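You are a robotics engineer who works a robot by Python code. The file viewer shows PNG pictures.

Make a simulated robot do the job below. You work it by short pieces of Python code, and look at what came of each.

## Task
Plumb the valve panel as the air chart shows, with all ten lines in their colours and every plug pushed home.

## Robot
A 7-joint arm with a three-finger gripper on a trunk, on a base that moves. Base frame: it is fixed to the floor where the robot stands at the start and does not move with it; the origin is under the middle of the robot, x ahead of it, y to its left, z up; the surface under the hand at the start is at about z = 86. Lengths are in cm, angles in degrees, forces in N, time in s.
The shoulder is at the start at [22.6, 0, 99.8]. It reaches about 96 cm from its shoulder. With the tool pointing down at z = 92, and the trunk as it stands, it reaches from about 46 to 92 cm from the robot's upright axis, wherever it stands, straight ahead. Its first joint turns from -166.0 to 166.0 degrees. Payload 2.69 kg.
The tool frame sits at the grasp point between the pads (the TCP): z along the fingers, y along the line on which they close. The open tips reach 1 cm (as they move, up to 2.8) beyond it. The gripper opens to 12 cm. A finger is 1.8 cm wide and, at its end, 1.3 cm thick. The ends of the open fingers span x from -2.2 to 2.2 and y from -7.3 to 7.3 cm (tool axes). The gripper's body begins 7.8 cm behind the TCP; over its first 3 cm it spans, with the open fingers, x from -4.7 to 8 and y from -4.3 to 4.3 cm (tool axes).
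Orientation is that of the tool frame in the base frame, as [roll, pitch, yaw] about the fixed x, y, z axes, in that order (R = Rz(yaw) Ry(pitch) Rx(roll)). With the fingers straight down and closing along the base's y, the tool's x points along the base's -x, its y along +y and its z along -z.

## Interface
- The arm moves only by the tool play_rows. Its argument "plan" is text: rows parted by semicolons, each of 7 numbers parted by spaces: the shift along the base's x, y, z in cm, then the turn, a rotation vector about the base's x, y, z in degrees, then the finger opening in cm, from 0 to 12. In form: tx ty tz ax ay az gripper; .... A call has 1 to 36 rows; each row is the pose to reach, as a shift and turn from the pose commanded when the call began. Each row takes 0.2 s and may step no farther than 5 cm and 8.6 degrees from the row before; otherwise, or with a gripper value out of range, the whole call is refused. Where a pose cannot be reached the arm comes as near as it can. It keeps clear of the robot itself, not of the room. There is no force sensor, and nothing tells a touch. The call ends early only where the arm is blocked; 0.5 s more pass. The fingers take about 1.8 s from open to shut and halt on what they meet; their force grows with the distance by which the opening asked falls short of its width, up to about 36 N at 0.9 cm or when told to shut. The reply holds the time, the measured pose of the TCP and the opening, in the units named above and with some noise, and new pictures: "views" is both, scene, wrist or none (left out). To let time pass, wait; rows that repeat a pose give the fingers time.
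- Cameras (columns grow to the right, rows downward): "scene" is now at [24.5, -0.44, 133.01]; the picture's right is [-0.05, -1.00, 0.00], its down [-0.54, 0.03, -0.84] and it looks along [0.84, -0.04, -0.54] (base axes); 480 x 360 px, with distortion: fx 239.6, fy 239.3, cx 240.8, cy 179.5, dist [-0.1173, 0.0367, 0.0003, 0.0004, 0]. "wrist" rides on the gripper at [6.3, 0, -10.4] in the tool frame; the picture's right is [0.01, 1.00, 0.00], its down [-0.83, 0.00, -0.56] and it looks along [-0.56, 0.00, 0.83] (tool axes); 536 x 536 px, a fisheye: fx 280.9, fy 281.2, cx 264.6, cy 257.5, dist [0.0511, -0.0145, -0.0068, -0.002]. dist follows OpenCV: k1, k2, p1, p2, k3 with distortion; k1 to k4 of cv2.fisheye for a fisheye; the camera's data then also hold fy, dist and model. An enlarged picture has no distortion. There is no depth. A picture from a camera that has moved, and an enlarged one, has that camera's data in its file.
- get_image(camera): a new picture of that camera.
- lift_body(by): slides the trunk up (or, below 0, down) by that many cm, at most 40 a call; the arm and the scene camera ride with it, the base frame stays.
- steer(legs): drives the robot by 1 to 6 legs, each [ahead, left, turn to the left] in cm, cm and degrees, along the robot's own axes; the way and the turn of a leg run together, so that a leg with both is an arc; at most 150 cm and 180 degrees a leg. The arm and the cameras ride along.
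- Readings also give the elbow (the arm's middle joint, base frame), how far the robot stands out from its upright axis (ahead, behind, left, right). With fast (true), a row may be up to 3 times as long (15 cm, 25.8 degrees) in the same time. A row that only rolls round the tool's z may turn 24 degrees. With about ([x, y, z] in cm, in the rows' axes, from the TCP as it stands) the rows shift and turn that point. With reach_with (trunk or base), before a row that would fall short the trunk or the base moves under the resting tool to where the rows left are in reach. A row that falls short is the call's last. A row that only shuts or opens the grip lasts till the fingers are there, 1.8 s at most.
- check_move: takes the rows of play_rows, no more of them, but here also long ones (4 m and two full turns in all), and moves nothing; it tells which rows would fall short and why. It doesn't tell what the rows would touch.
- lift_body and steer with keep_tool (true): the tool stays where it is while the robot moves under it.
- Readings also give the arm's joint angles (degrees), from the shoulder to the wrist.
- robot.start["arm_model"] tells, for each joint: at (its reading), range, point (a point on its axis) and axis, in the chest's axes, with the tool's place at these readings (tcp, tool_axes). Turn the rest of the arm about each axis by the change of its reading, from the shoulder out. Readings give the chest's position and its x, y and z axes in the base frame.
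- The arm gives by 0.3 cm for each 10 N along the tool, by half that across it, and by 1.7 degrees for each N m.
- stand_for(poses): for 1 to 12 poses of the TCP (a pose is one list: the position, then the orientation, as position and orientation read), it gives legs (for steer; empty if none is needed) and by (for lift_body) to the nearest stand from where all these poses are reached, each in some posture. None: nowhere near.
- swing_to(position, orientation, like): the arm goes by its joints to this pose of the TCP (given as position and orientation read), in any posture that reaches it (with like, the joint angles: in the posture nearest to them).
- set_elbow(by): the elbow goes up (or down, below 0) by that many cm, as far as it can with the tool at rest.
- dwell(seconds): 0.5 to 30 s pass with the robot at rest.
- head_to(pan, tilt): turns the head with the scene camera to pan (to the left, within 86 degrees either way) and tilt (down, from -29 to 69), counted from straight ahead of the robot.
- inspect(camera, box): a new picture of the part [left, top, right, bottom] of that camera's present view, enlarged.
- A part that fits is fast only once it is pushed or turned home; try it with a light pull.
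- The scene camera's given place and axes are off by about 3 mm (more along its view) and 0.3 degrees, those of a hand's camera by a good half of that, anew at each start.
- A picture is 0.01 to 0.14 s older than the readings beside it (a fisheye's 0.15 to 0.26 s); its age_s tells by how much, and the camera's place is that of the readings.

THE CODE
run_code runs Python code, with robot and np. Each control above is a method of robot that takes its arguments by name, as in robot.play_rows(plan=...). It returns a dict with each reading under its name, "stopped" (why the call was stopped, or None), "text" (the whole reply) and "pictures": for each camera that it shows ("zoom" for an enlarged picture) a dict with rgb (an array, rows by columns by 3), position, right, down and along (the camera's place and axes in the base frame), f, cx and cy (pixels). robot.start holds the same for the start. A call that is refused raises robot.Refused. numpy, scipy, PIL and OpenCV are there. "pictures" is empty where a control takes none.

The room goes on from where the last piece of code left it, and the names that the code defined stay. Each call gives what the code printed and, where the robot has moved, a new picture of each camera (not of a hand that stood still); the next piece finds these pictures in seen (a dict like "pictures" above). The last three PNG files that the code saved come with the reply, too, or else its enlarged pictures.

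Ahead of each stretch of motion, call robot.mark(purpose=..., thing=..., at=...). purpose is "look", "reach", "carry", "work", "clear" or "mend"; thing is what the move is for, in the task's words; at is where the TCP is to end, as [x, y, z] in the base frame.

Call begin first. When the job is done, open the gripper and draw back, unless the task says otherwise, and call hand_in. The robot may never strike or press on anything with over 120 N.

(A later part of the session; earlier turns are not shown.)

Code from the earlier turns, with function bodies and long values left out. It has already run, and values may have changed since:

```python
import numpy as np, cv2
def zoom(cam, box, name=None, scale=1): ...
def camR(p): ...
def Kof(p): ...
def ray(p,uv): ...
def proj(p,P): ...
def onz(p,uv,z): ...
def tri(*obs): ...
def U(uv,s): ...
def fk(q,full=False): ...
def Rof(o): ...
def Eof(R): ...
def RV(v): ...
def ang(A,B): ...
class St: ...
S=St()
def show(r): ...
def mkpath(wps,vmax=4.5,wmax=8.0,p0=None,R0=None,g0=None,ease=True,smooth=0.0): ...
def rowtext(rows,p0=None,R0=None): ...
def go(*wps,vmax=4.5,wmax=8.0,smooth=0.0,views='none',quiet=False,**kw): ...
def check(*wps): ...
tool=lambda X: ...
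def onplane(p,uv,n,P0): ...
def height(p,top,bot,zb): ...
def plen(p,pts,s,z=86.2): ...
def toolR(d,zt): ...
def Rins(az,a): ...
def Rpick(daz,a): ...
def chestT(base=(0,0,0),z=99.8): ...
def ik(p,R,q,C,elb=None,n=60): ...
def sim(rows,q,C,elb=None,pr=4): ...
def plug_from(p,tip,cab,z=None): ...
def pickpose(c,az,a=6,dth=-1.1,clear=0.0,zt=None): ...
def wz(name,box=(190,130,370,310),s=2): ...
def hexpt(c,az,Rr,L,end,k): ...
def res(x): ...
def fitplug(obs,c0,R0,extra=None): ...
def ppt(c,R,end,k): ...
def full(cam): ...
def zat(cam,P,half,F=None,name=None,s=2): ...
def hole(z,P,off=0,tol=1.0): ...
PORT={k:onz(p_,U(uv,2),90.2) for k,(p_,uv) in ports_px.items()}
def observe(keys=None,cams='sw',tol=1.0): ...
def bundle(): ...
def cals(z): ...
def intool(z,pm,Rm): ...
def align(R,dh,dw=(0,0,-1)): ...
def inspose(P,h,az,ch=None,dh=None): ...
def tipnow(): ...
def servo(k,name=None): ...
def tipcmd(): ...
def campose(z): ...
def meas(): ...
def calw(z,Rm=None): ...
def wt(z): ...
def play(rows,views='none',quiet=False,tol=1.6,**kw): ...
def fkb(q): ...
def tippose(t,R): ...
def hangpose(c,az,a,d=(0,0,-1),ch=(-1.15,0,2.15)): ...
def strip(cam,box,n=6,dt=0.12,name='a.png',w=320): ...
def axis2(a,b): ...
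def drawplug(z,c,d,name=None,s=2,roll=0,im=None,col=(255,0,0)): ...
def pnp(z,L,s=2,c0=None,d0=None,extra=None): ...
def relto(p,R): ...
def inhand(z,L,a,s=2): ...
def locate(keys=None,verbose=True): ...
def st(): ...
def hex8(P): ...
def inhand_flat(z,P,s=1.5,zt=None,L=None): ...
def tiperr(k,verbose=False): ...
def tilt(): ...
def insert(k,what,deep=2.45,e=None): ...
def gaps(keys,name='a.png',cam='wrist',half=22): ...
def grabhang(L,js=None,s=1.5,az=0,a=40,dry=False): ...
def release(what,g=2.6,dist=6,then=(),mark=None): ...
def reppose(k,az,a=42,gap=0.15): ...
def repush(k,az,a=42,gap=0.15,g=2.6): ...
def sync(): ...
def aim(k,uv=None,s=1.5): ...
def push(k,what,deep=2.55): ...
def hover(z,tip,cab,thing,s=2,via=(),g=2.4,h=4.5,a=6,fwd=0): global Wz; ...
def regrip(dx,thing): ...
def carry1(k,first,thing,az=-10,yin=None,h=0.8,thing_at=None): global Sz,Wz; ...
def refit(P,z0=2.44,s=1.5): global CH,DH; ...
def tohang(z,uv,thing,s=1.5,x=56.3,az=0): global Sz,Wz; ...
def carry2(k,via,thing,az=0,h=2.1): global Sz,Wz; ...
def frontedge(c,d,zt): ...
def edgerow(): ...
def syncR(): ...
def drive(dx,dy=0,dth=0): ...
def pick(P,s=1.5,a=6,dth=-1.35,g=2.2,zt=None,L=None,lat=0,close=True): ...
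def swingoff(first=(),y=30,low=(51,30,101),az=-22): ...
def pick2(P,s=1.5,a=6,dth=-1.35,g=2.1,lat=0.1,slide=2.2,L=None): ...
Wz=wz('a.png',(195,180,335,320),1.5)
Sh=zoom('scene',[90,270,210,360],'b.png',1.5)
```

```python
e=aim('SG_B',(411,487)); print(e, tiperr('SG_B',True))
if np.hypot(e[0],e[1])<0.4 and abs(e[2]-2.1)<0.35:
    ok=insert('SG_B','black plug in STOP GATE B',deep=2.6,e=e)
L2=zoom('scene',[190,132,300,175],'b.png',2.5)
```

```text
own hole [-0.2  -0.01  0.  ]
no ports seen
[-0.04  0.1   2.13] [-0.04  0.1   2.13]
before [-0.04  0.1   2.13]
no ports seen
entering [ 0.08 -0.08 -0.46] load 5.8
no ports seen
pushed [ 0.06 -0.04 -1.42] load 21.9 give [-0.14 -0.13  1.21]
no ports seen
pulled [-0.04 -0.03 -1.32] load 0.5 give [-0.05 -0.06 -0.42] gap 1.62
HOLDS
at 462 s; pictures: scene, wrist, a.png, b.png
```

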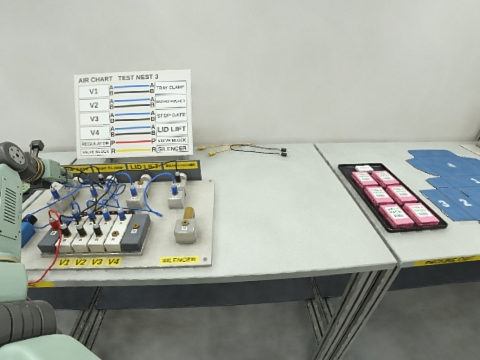

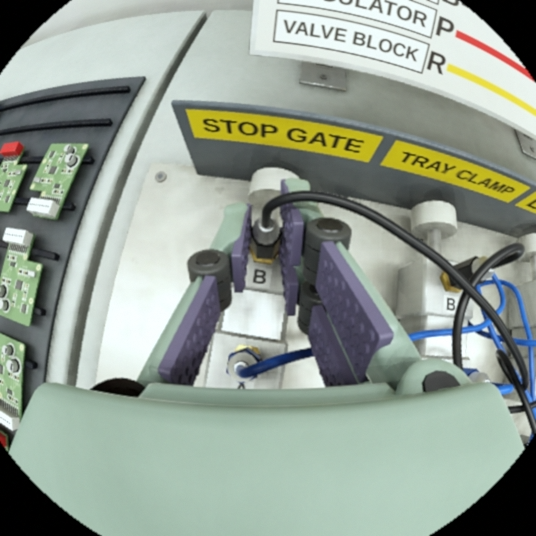

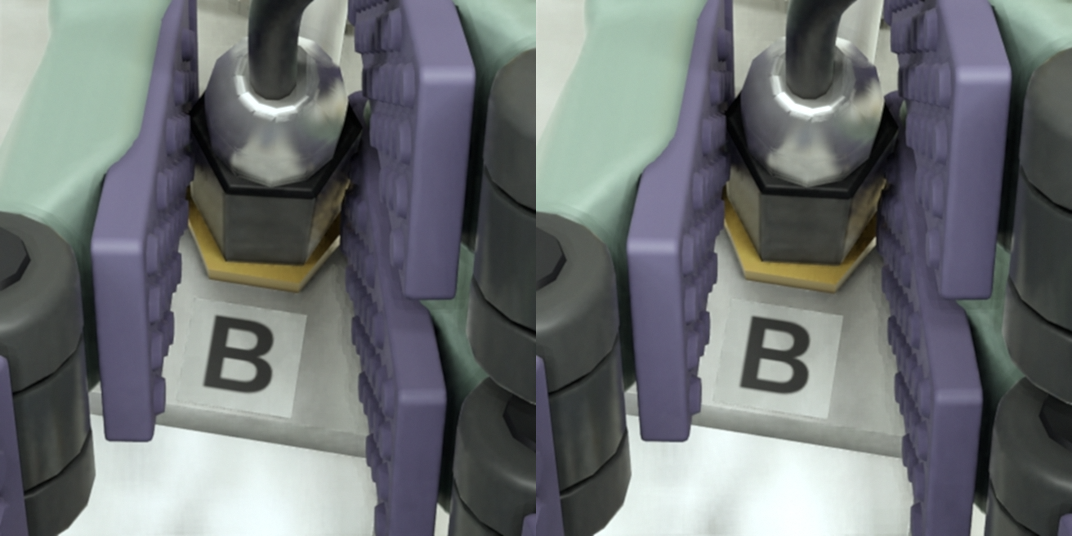

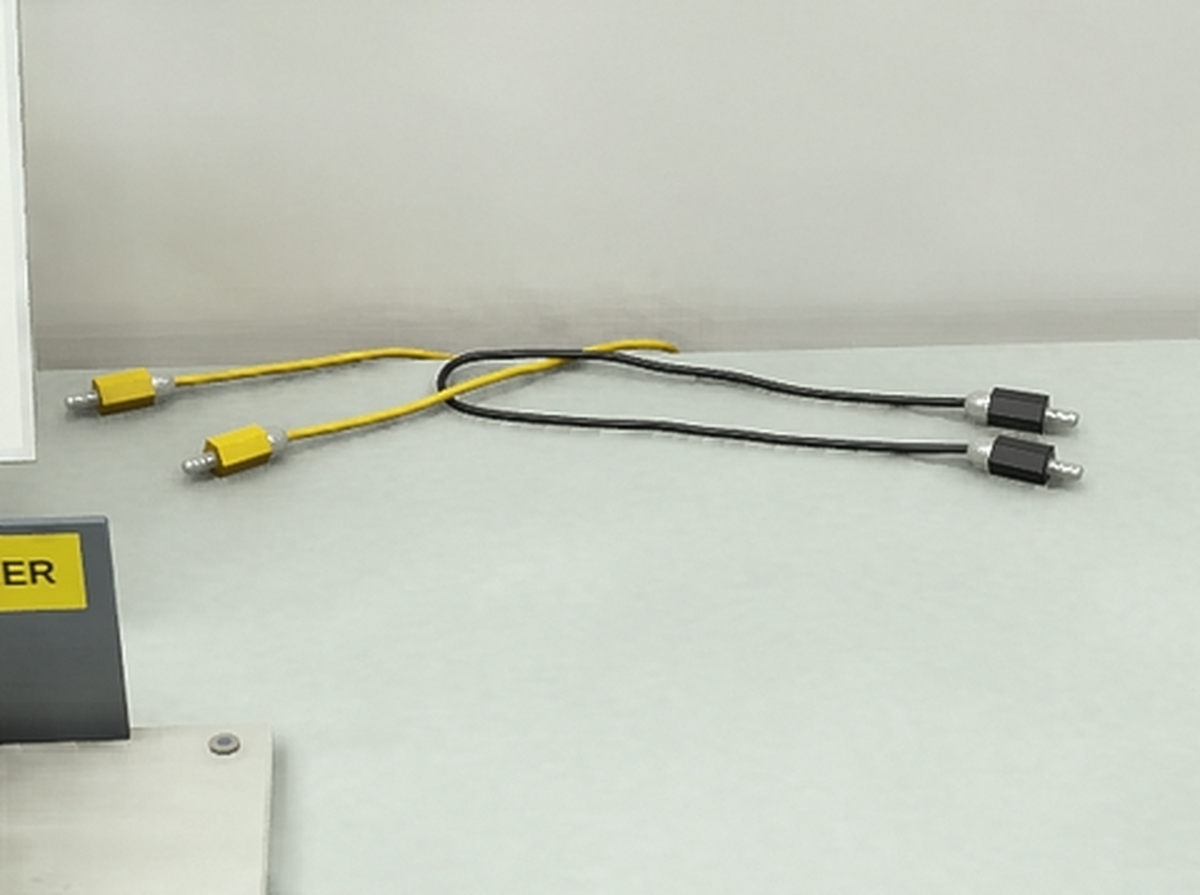

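```python
zc=cals(L2); O={}
for k,(t,c) in {'b2':((1083,472),(969,448)),'b1':((1078,419),(966,402)),'y2':((182,467),(287,435)),'y1':((66,403),(174,383))}.items():
    cc,az,L=plug_from(zc,U(t,2.5),U(c,2.5)); print(k,cc,round(az,1),round(L,2)); O[k]=(cc,az)
for uv in [(440,385),(678,350),(448,357),(570,355)]: print(uv,onz(zc,U(uv,2.5),86.3))
p,R=pickpose(*O['b2'],a=6,dth=-1.4)
from scipy.spatial.transform import Rotation as _Ro
ori=_Ro.from_matrix(R).as_euler('xyz',degrees=True)
r=robot.stand_for(poses=[list(p.round(1))+list(ori.round(1)),list((p+[0,0,9]).round(1))+list(ori.round(1))]); print(r['text'])
```

```text
b2 [111.89 -22.24  86.69] -119.3 4.52
b1 [116.12 -22.94  86.69] -112.9 4.47
y2 [114.23   7.9   86.69] 122.8 4.62
y1 [119.59  12.77  86.69] 111.3 4.47
(440, 385) [120.46  -0.02  86.3 ]
(678, 350) [123.31  -9.99  86.3 ]
(448, 357) [123.13  -0.38  86.3 ]
(570, 355) [123.06  -5.46  86.3 ]
legs: [[45.0, 0.0, 0.0]]
by: 0.0
at 462 s; pictures: scene, wrist
```

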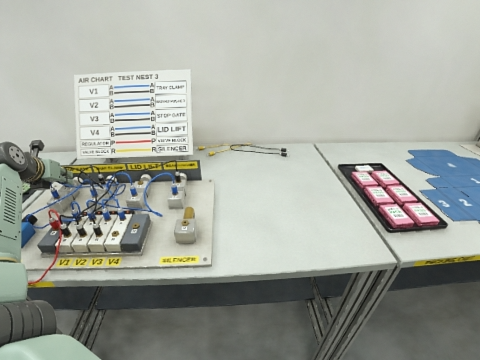

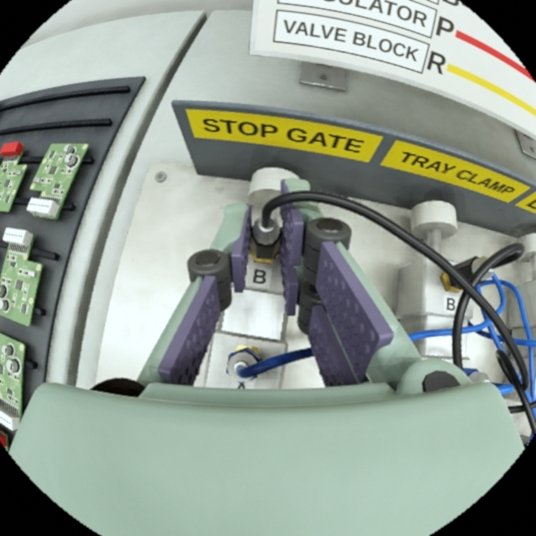

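```python
for fwd in (21,23,24,25,26,27):
    wps=[((76,36,113),Rins(0,50),2.3),((78,8,110),Rins(0,62),2.3),((82,-12,105),Rpick(210,0),2.3),(p+[-fwd,0,9],R,2.3),(p+[-fwd,0,0],R,2.3)]
    r=robot.check_move(plan=rowtext(mkpath(wps,9,16)[:36])); print(fwd,r['text'][:160].replace('\n',' | '))
print(robot.start['text'][:1200])
```

```text
21 would fall short: row 11, 12, 13 (row 11: the arm is stretched; short by 4.1 cm and 9.0 degrees; no clear posture reaches the last pose from here; it does with 
23 would fall short: row 11, 12 (row 11: the arm is stretched; short by 1.7 cm and 4.0 degrees; another posture of the arm reaches the last pose; with reach_with t
24 every row is in reach
25 every row is in reach
26 every row is in reach
27 every row is in reach
time: 0.0
position: [56.12, 5.49, 99.92]
orientation: [180.0, 0.0, -180.0]
finger_gap: 11.99
joint angles: [-76.2, 108.7, 59.7, 121.4, 57.4, 103.9, 125.6]
elbow: [33.67, 31.5, 112.86]
trunk travel left (down, up): [-57.5, 3.8]
robot x, y, heading: [0.09, -0.03, -0.1]
stands out: [61.1, 30.6, 39.0, 30.6]
chest position: [12.6, 0.12, 99.77]
chest axes: [[1.0, 0.0, 0.0], [0.0, 1.0, 0.0], [0.0, 0.0, 1.0]]
head pan, tilt: [-2.8, 32.9]
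at 462 s; pictures: scene, wrist
```

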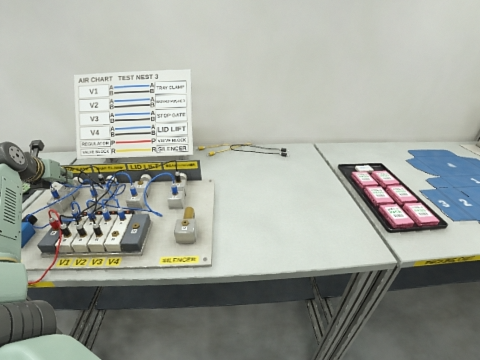

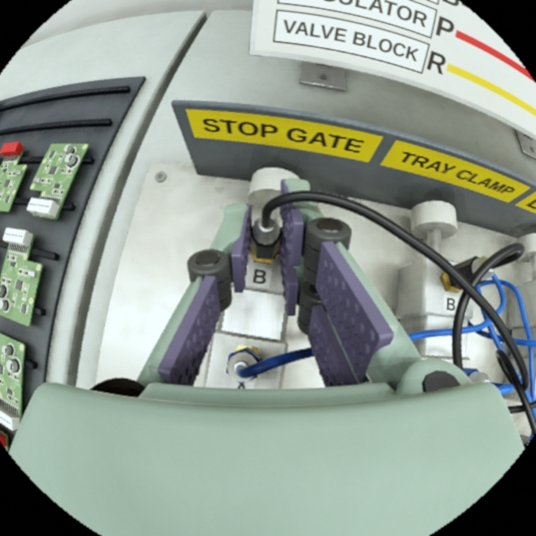

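```python
release('black plug in STOP GATE B',g=2.4,dist=7)
hover(cals(L2),(1083,472),(969,448),'fourth black line',s=2.5,via=[((76,38,113),Rins(4,48),2.3),((78,8,110),Rins(0,62),2.3),((82,-12,105),Rpick(210,0),2.3)],g=2.3,fwd=25)
Sz=zoom('scene',[0,185,210,340],'b.png',2.2)
```

```text
plug [111.89 -22.24  86.69] -119.3 4.52
would fall short: row 12 (row 12: the arm is stretched; short by 0.5 cm and 1.0 degrees; no clear posture reaches the last pose from here; it does with the base 10.0 cm ahead and 0.0 to the left; it does with the tool turned by [-7.0, -13.0, 2.0] degrees about the base axes; with reach_with the robot looks for a place from which the rows are in reach)
at 464 s; pictures: scene, wrist, b.png
```

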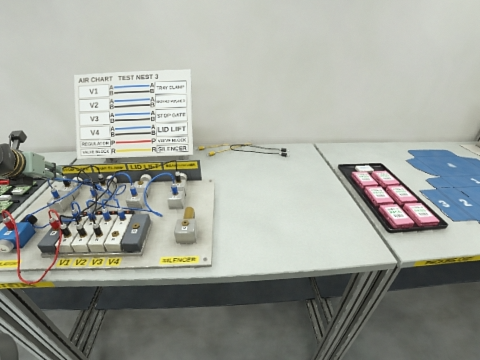

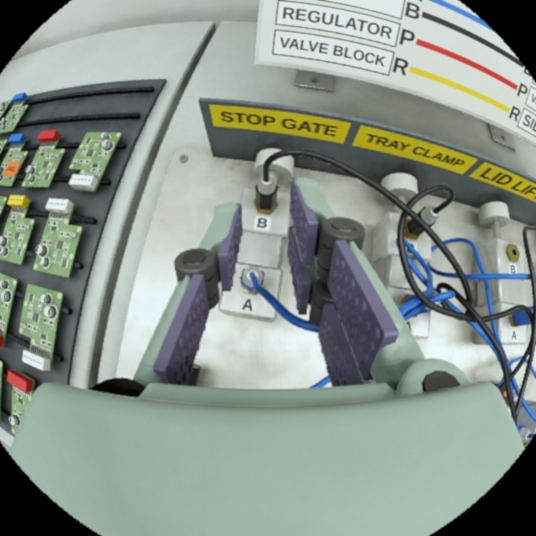

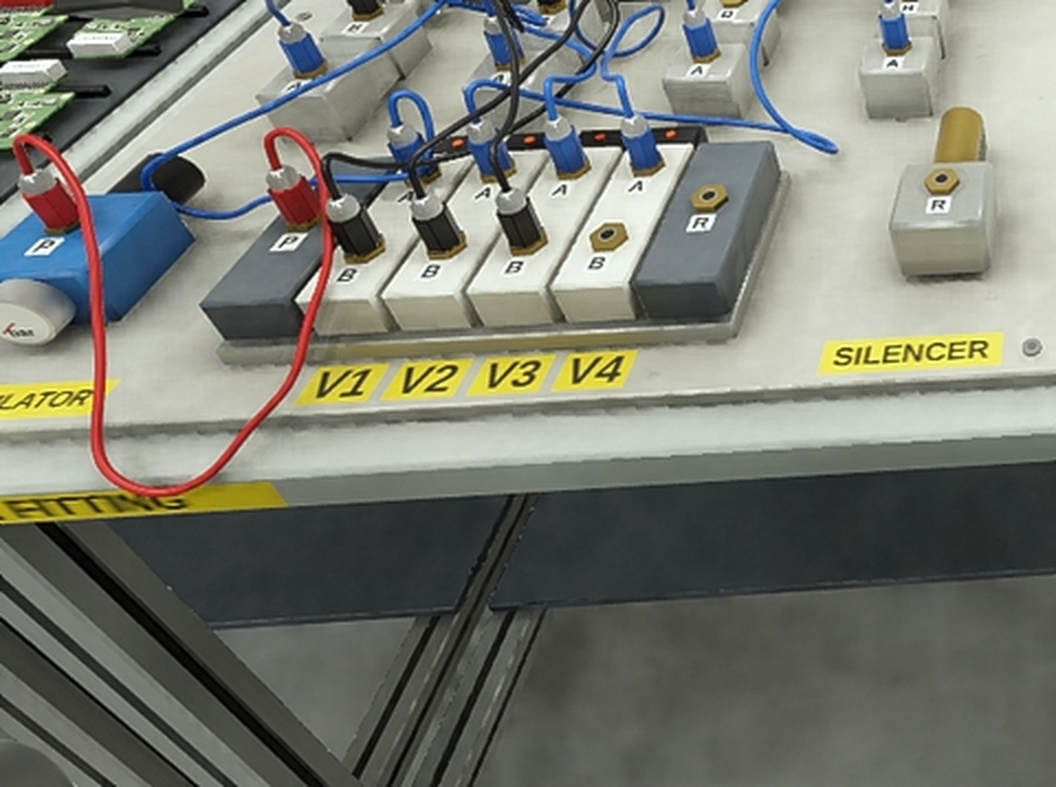

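```python
gaps(['SG_B','TC_B','SG_A'],'c.png')
hover(cals(L2),(1083,472),(969,448),'fourth black line',s=2.5,via=[((76,38,113),Rins(4,48),2.3),((78,8,110),Rins(0,62),2.3),((81,-12,104),Rpick(210,0),2.3)],g=2.3,fwd=27)
Sz=zoom('scene',[0,185,210,340],'b.png',2.2)
```

```text
plug [111.89 -22.24  86.69] -119.3 4.52
t 468.7 pos [85.47, -20.76, 97.88] ori [-179.7, 6.1, 60.5] gap 2.3 
 q [-1.7, 107.0, 81.9, 34.7, 80.2, 108.2, -97.1] elb [56.61, -2.25, 109.63] base [0.06, 0.1, 0.4] chest [12.46, 0.02, 98.57] stop None
 err [-0.24  0.01 -0.06] 0.41
chest [39.31, 0.16, 98.59] heading 0.08 stop None pos [112.44, -20.97, 97.83] elbow [83.66, -2.15, 109.66]
at 472 s; pictures: scene, wrist, c.png, a.png, b.png
```

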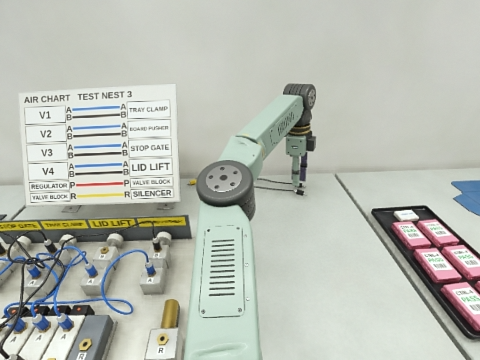

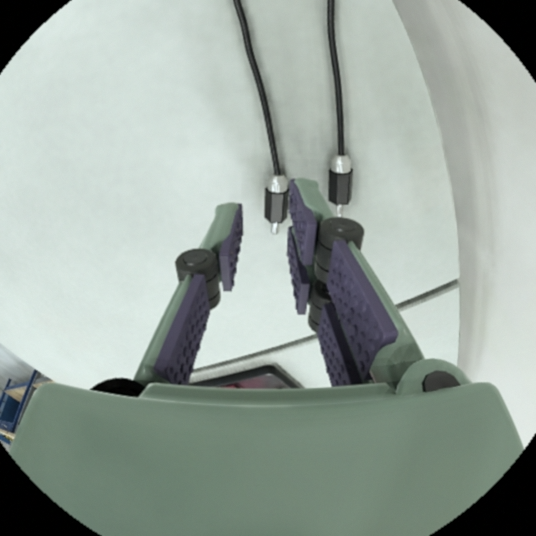

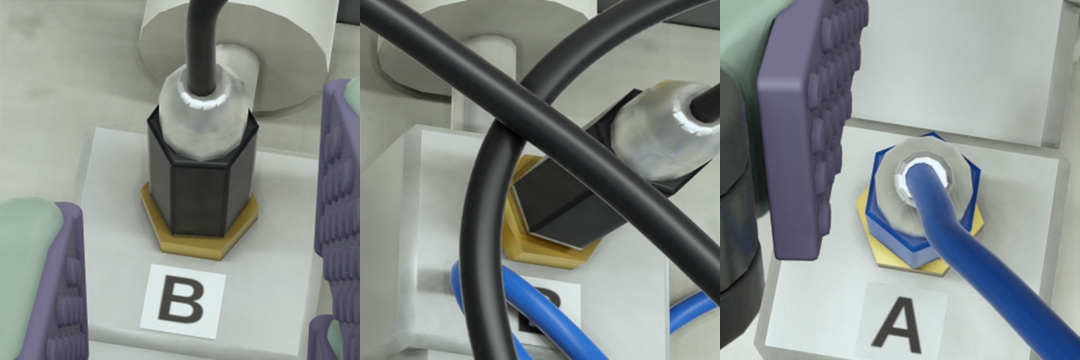

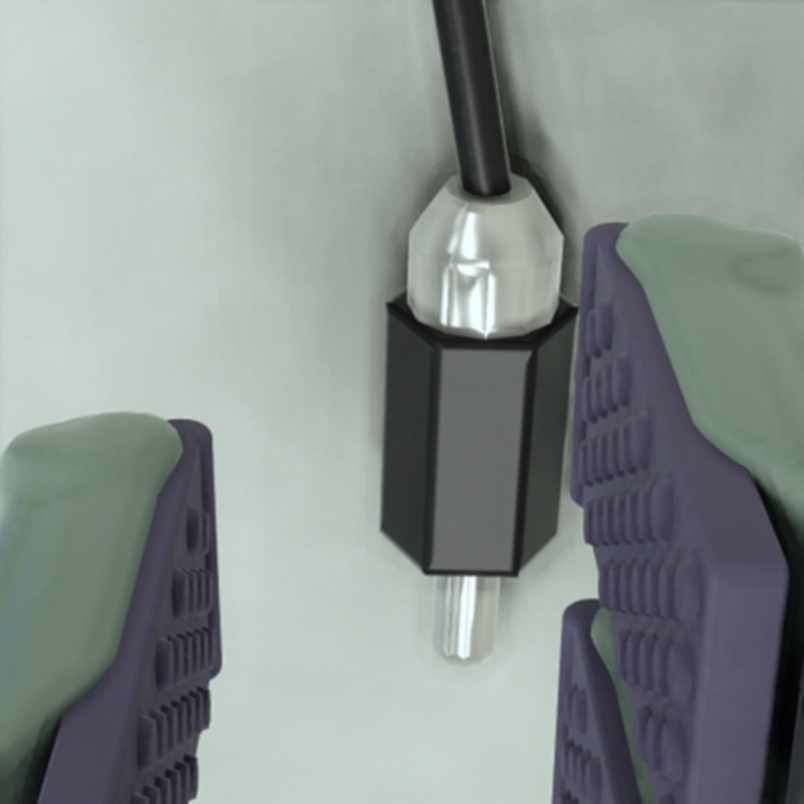

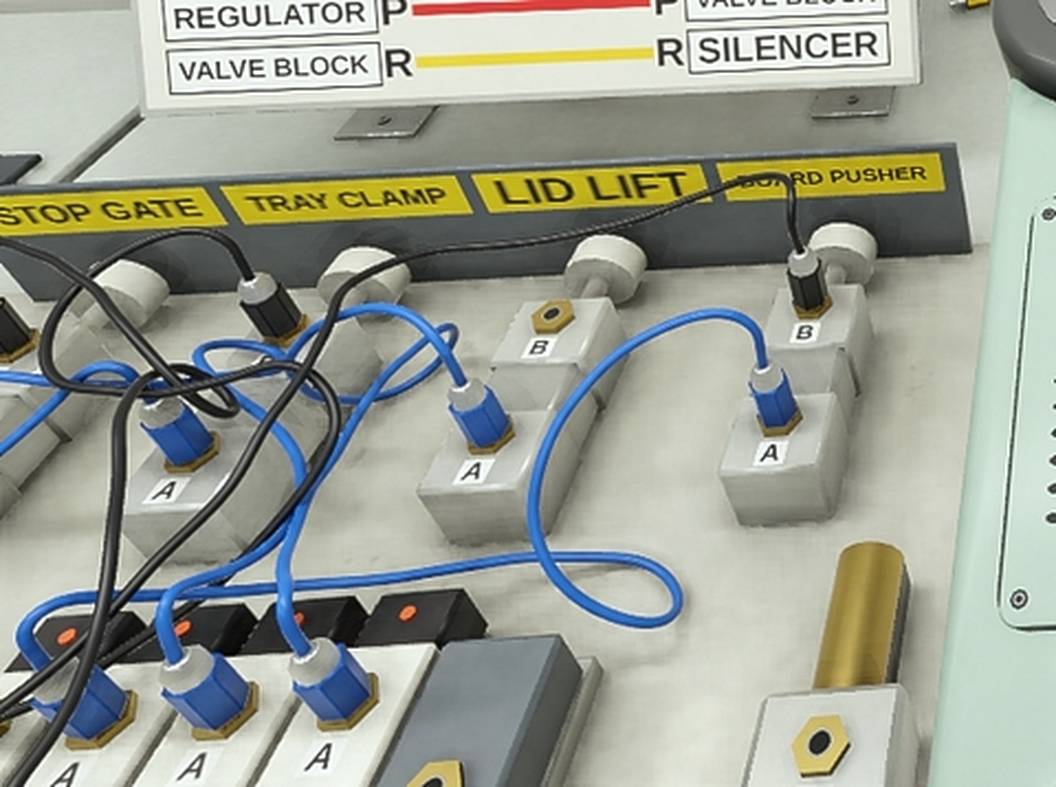

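```python
pick([(387,303),(436,345),(536,346),(579,307),(380,529),(424,574),(519,577),(557,532)],g=2.2)
Sz=zoom('scene',[170,150,330,215],'b.png',2.4)
```

```text
fit [112.39 -22.6   86.68] axis [-0.508, -0.861, -0.016] res 1.6 sd [0.01 0.01 0.02 0.4  0.51 0.22]
off [ 0.12 -0.07 -0.07]
row 593.25 give [-0.24  0.09  0.32] z 89.06
row 593.25
gap 1.59 614.25
at 475 s; pictures: scene, wrist, a.png, b.png
```

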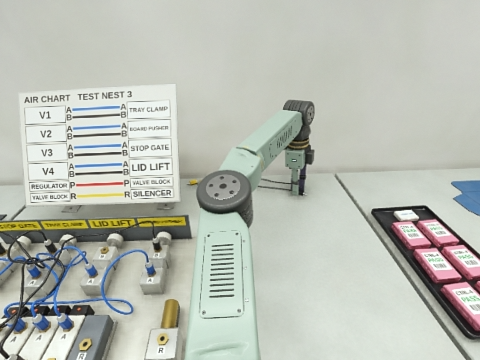

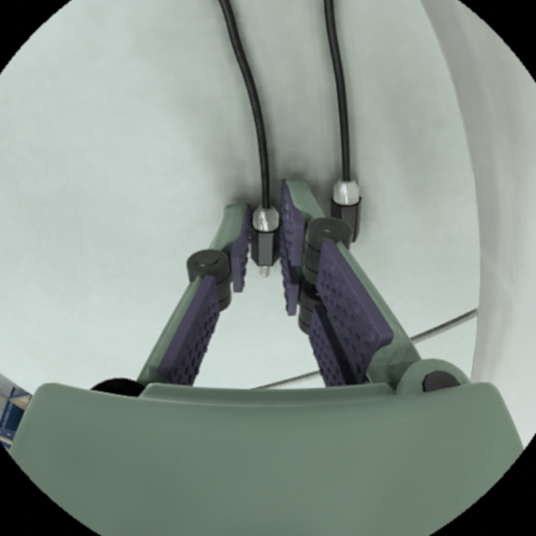

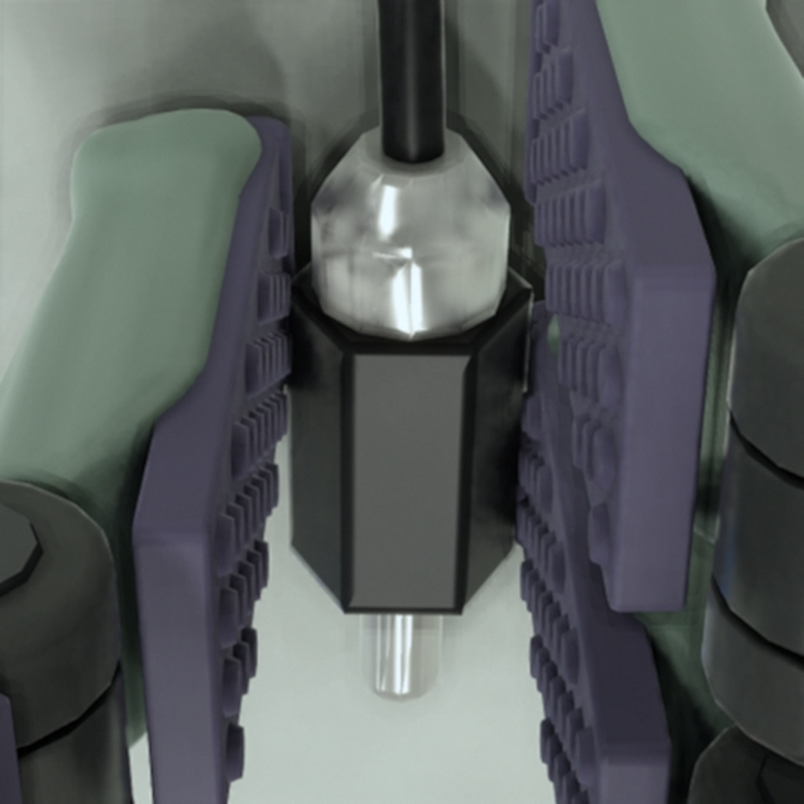

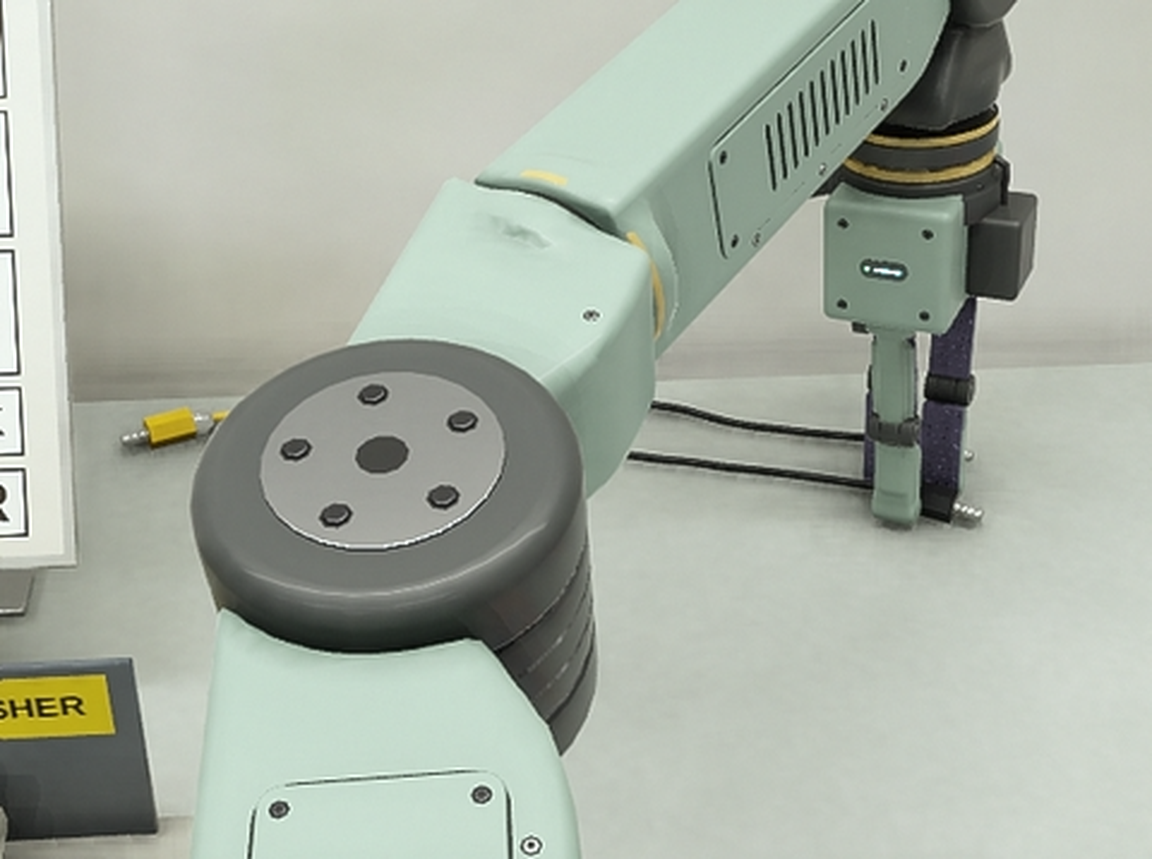

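```python
refit([(290,287),(348,351),(473,352),(534,287),(291,545),(344,612),(463,613),(516,545)])
robot.mark(purpose='carry',thing='fourth black line to V4 B',at=inspose(PORT['V4B'],-1.3,-12)[0].round(1).tolist())
go((S.p+[-1.5,0,6],None,0),((104,-20,106),Rins(-5,66),0),smooth=1,vmax=3.5)
drive(-27)
Sz=zoom('scene',[180,90,340,210],'b.png',2.4)
```

```text
fit [-1.3   0.03  2.44] axis [-0.993, -0.016, 0.118] res 3.5 sd [0.01 0.   0.   0.4  0.2  0.19]
t 477.7 pos [103.84, -19.91, 106.02] ori [-179.9, -23.8, -5.1] gap 1.59 
 q [-26.1, 114.3, 70.2, 87.9, 86.8, 97.9, -60.1] elb [80.17, 11.42, 114.53] base [27.0, 0.29, 0.2] chest [39.35, 0.16, 98.54] stop None
 err [-0.16  0.09  0.02] 0.23
chest [12.18, 0.06, 98.51] heading 0.08 stop None pos [76.53, -19.92, 106.04] elbow [52.58, 11.46, 114.2]
at 480 s; pictures: scene, wrist, b.png
```

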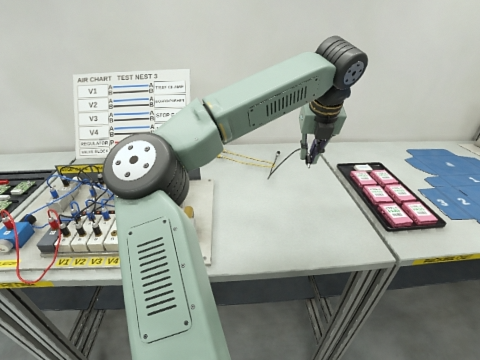

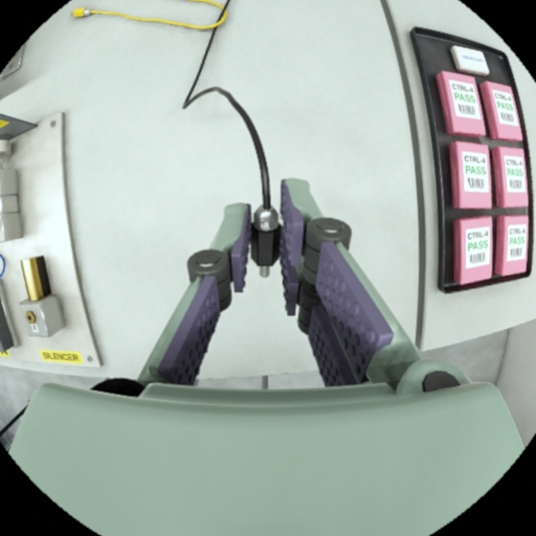

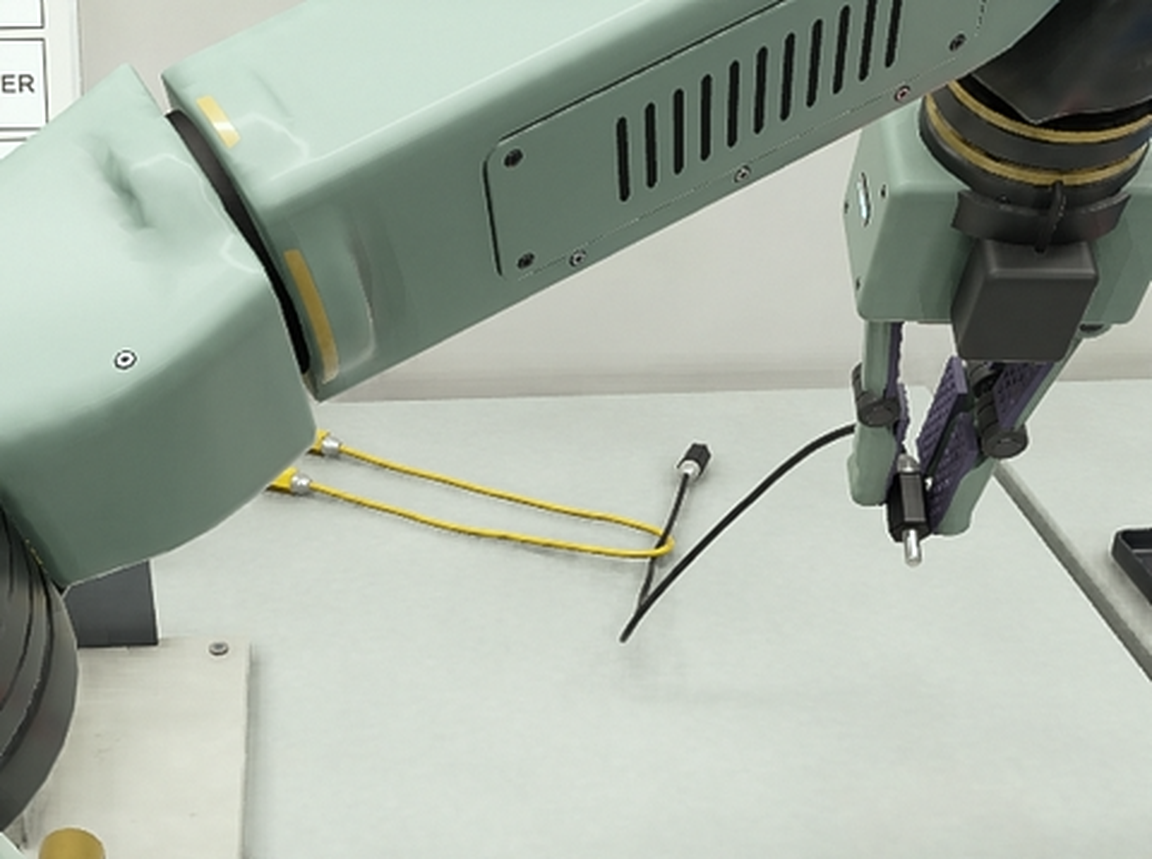

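```python
wps=[((76,-16,122),Rins(-20,48),0),((76,-12,138),Rins(-28,26),0)]
r=robot.check_move(plan=rowtext(mkpath(wps,9,16)[:36])); print(r['text'][:300])
if 'every row' in r['text']:
    go(*wps,smooth=1.0,vmax=3.3)
    Sz=zoom('scene',[170,90,350,225],'b.png',2.4)
```

```text
every row is in reach
t 482.9 pos [75.76, -12.05, 137.95] ori [-179.6, -64.0, -28.2] gap 1.59 
 q [-33.7, 117.3, 34.1, 77.0, 100.6, 90.0, -24.0] elb [48.75, 15.41, 117.74] base [-0.5, -0.03, -0.1] chest [12.13, 0.01, 98.64] stop None
 err [-0.24 -0.05 -0.05] 0.24
at 483 s; pictures: scene, wrist, b.png
```

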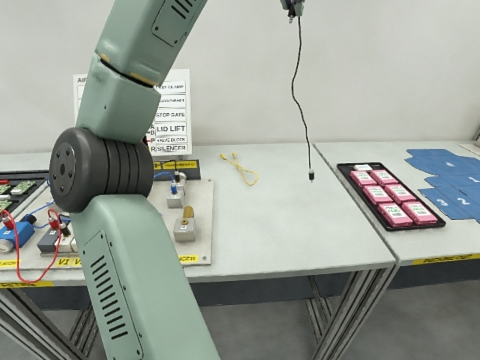

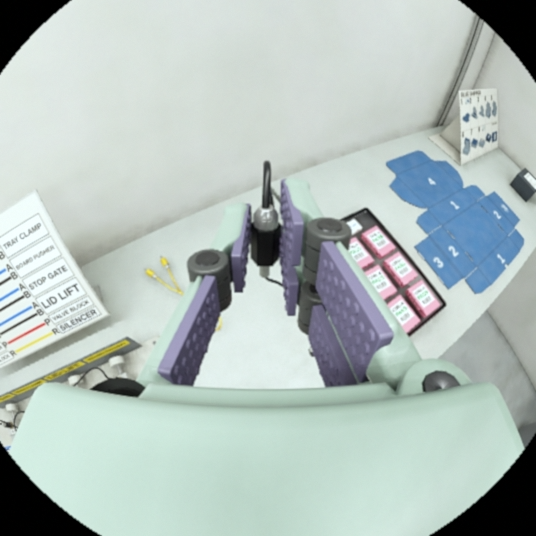

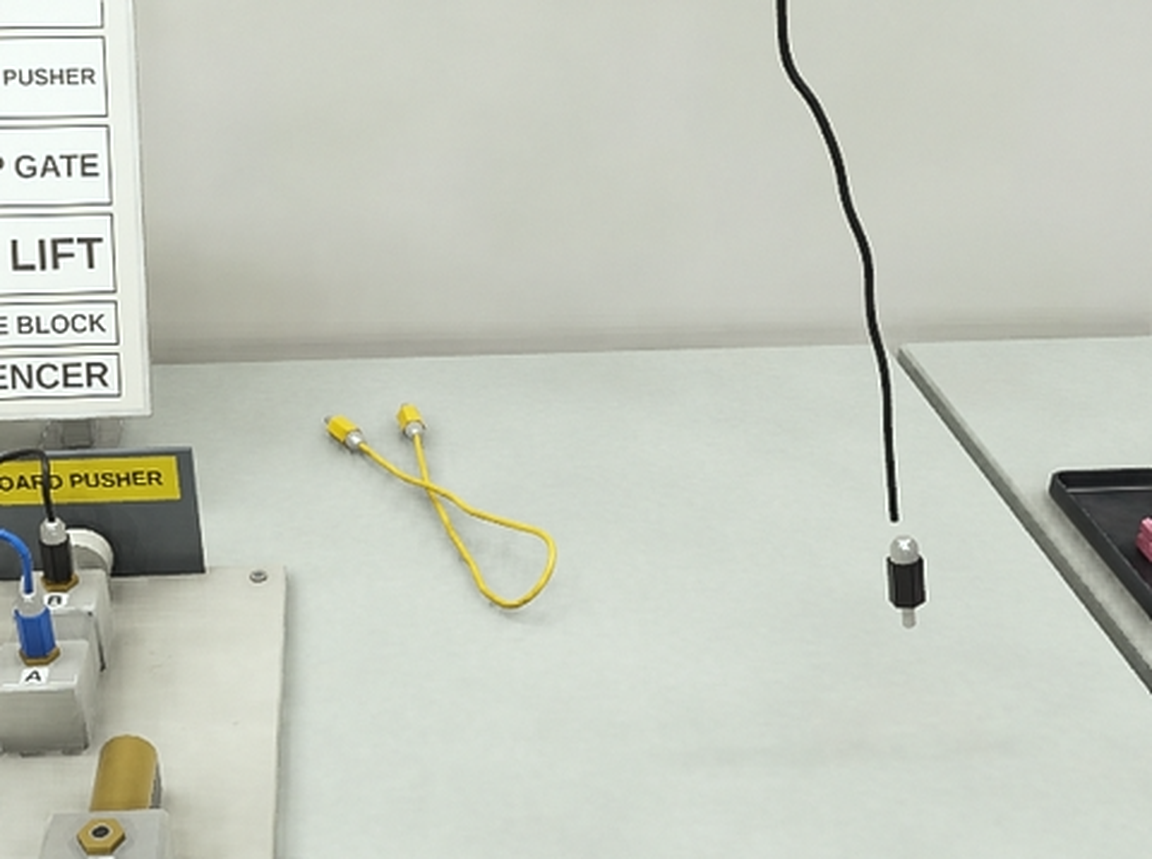

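```python
swingoff([],y=23,low=(51,23,101),az=-25)
Sz=zoom('scene',[20,190,240,360],'b.png',2); Wz=wz('a.png',(165,130,365,330),1.2)
```

```text
t 491.0 pos [50.95, 23.02, 100.91] ori [-178.0, -82.9, -27.0] gap 1.59 
 q [-79.0, 31.4, 2.2, 134.8, 79.6, 98.8, 14.1] elb [26.56, 21.46, 69.54] base [-0.5, -0.02, -0.1] chest [12.11, 0.03, 98.75] stop None
 err [-0.05  0.02 -0.09] 0.27
at 491 s; pictures: scene, wrist, b.png, a.png
```

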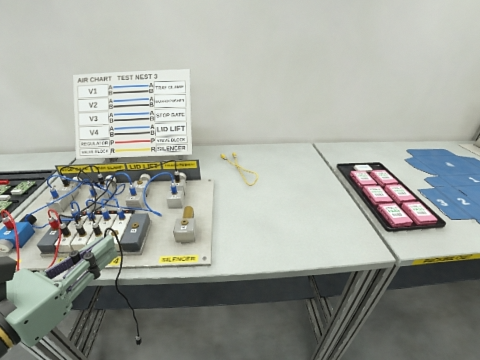

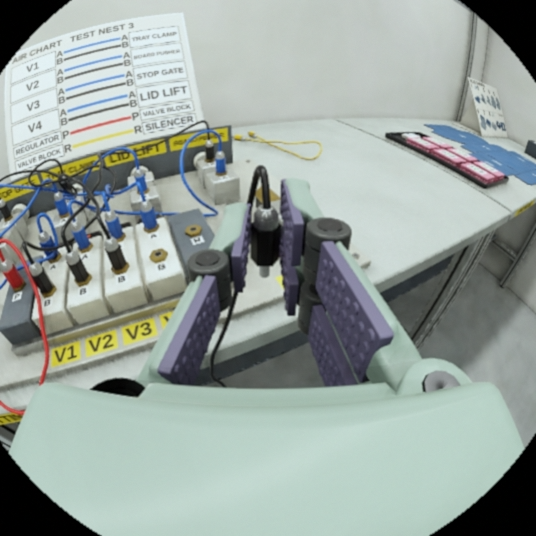

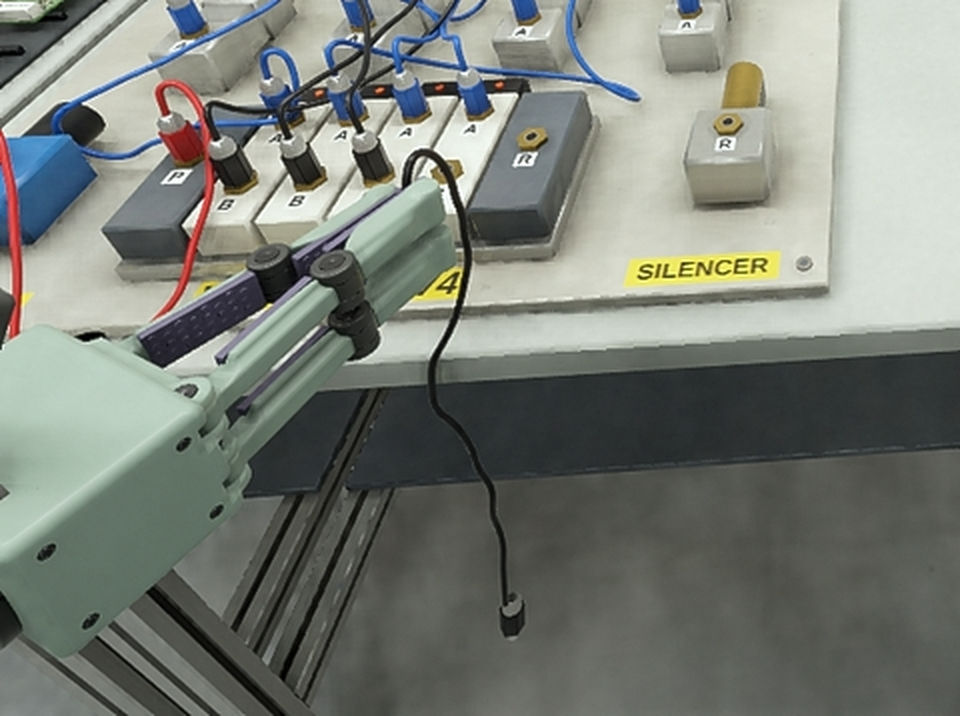

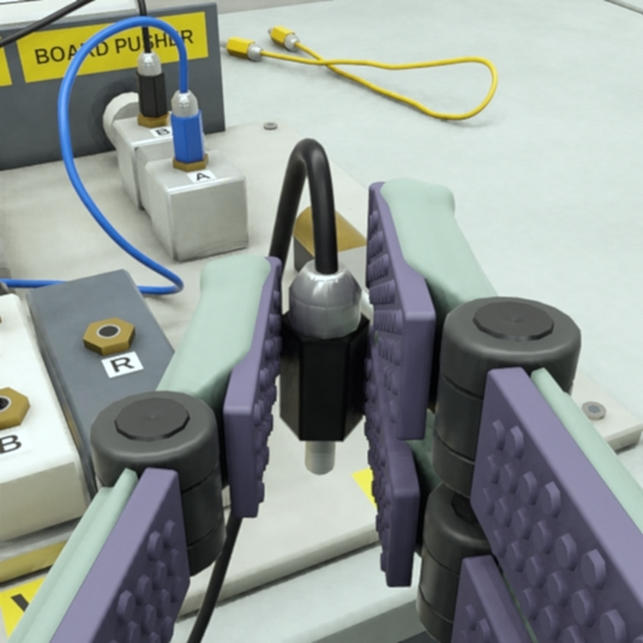

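```python
p,R=inspose(PORT['V4B'],0.8,-15)
wps=[((51.8,19,100.5),Rins(-32,7),0),((57,20.5,99),Rins(-28,7),0),(p+[-1,-4.8,0.5],Rins(-20,7),0),(p,R,0)]
r=robot.check_move(plan=rowtext(mkpath(wps,4,8)[:36])); print(r['text'][:300])
if 'every row' in r['text']:
    go(*wps,smooth=0.8,vmax=2.2)
    Wz=wz('a.png',(195,180,335,320),1.5); print(proj(calw(Wz),PORT['V4B'])*1.5); Sz=zoom('scene',[40,190,190,300],'b.png',2)
```

```text
every row is in reach
t 497.2 pos [62.89, 28.73, 95.96] ori [173.2, -82.9, -8.4] gap 1.59 
 q [-70.3, 27.9, 9.0, 125.4, 102.2, 87.0, 24.7] elb [29.35, 18.59, 68.69] base [-0.5, -0.03, -0.1] chest [12.11, 0.03, 98.75] stop None
 err [ 0.    0.02 -0.07] 0.34
[404.82 598.06]
at 498 s; pictures: scene, wrist, a.png, b.png
```

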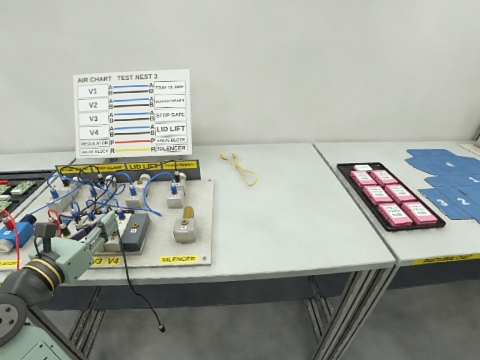

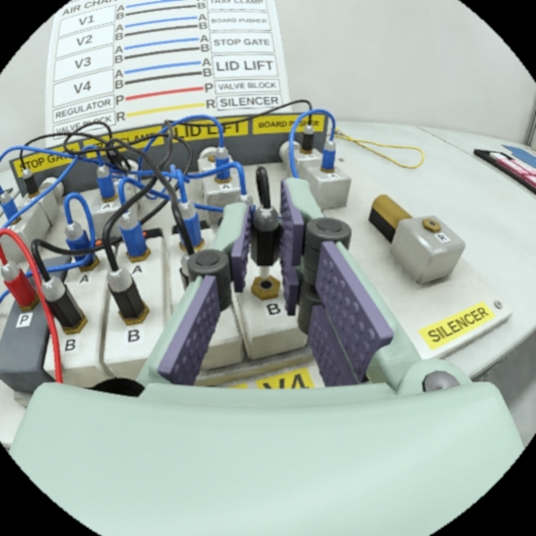

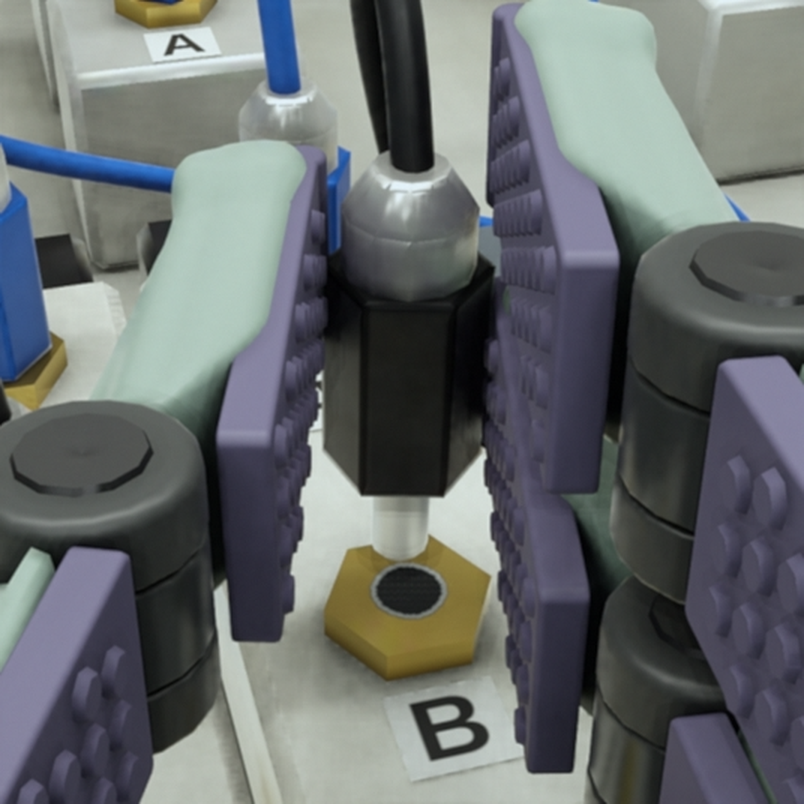

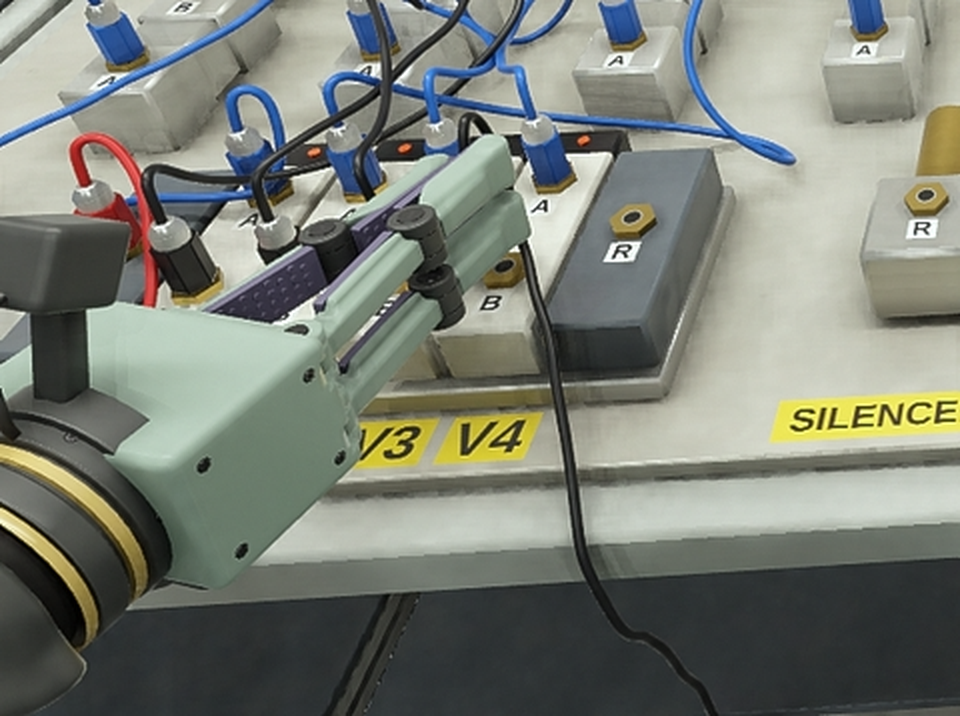

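```python
e=aim('V4B',(408,591)); print(e)
if np.hypot(e[0],e[1])<0.4 and abs(e[2]-0.8)<0.35:
    ok=insert('V4B','black plug in V4 B',deep=2.65,e=e)
Sz=zoom('scene',[70,195,170,270],'b.png',2)
```

```text
shift [ 0.04  0.05 -0.04] {'V4B': 0.01, 'SIL': 0.03}
own hole [0.09 0.   0.  ]
[0.01 0.09 0.79]
before [0.01 0.09 0.79]
entering [ 0.05 -0.13 -0.42] load 4.0
pushed [-0.15  0.12 -1.22] load 23.2 give [-0.07 -0.15  1.25]
pushed [ 0.01 -0.11 -1.36] load 28.6 give [-0.08 -0.1   1.5 ]
pulled [ 0.04 -0.14 -1.36] load -1.3 give [ 0.    0.03 -0.09] gap 1.59
HOLDS
at 503 s; pictures: scene, wrist, a.png, b.png
```

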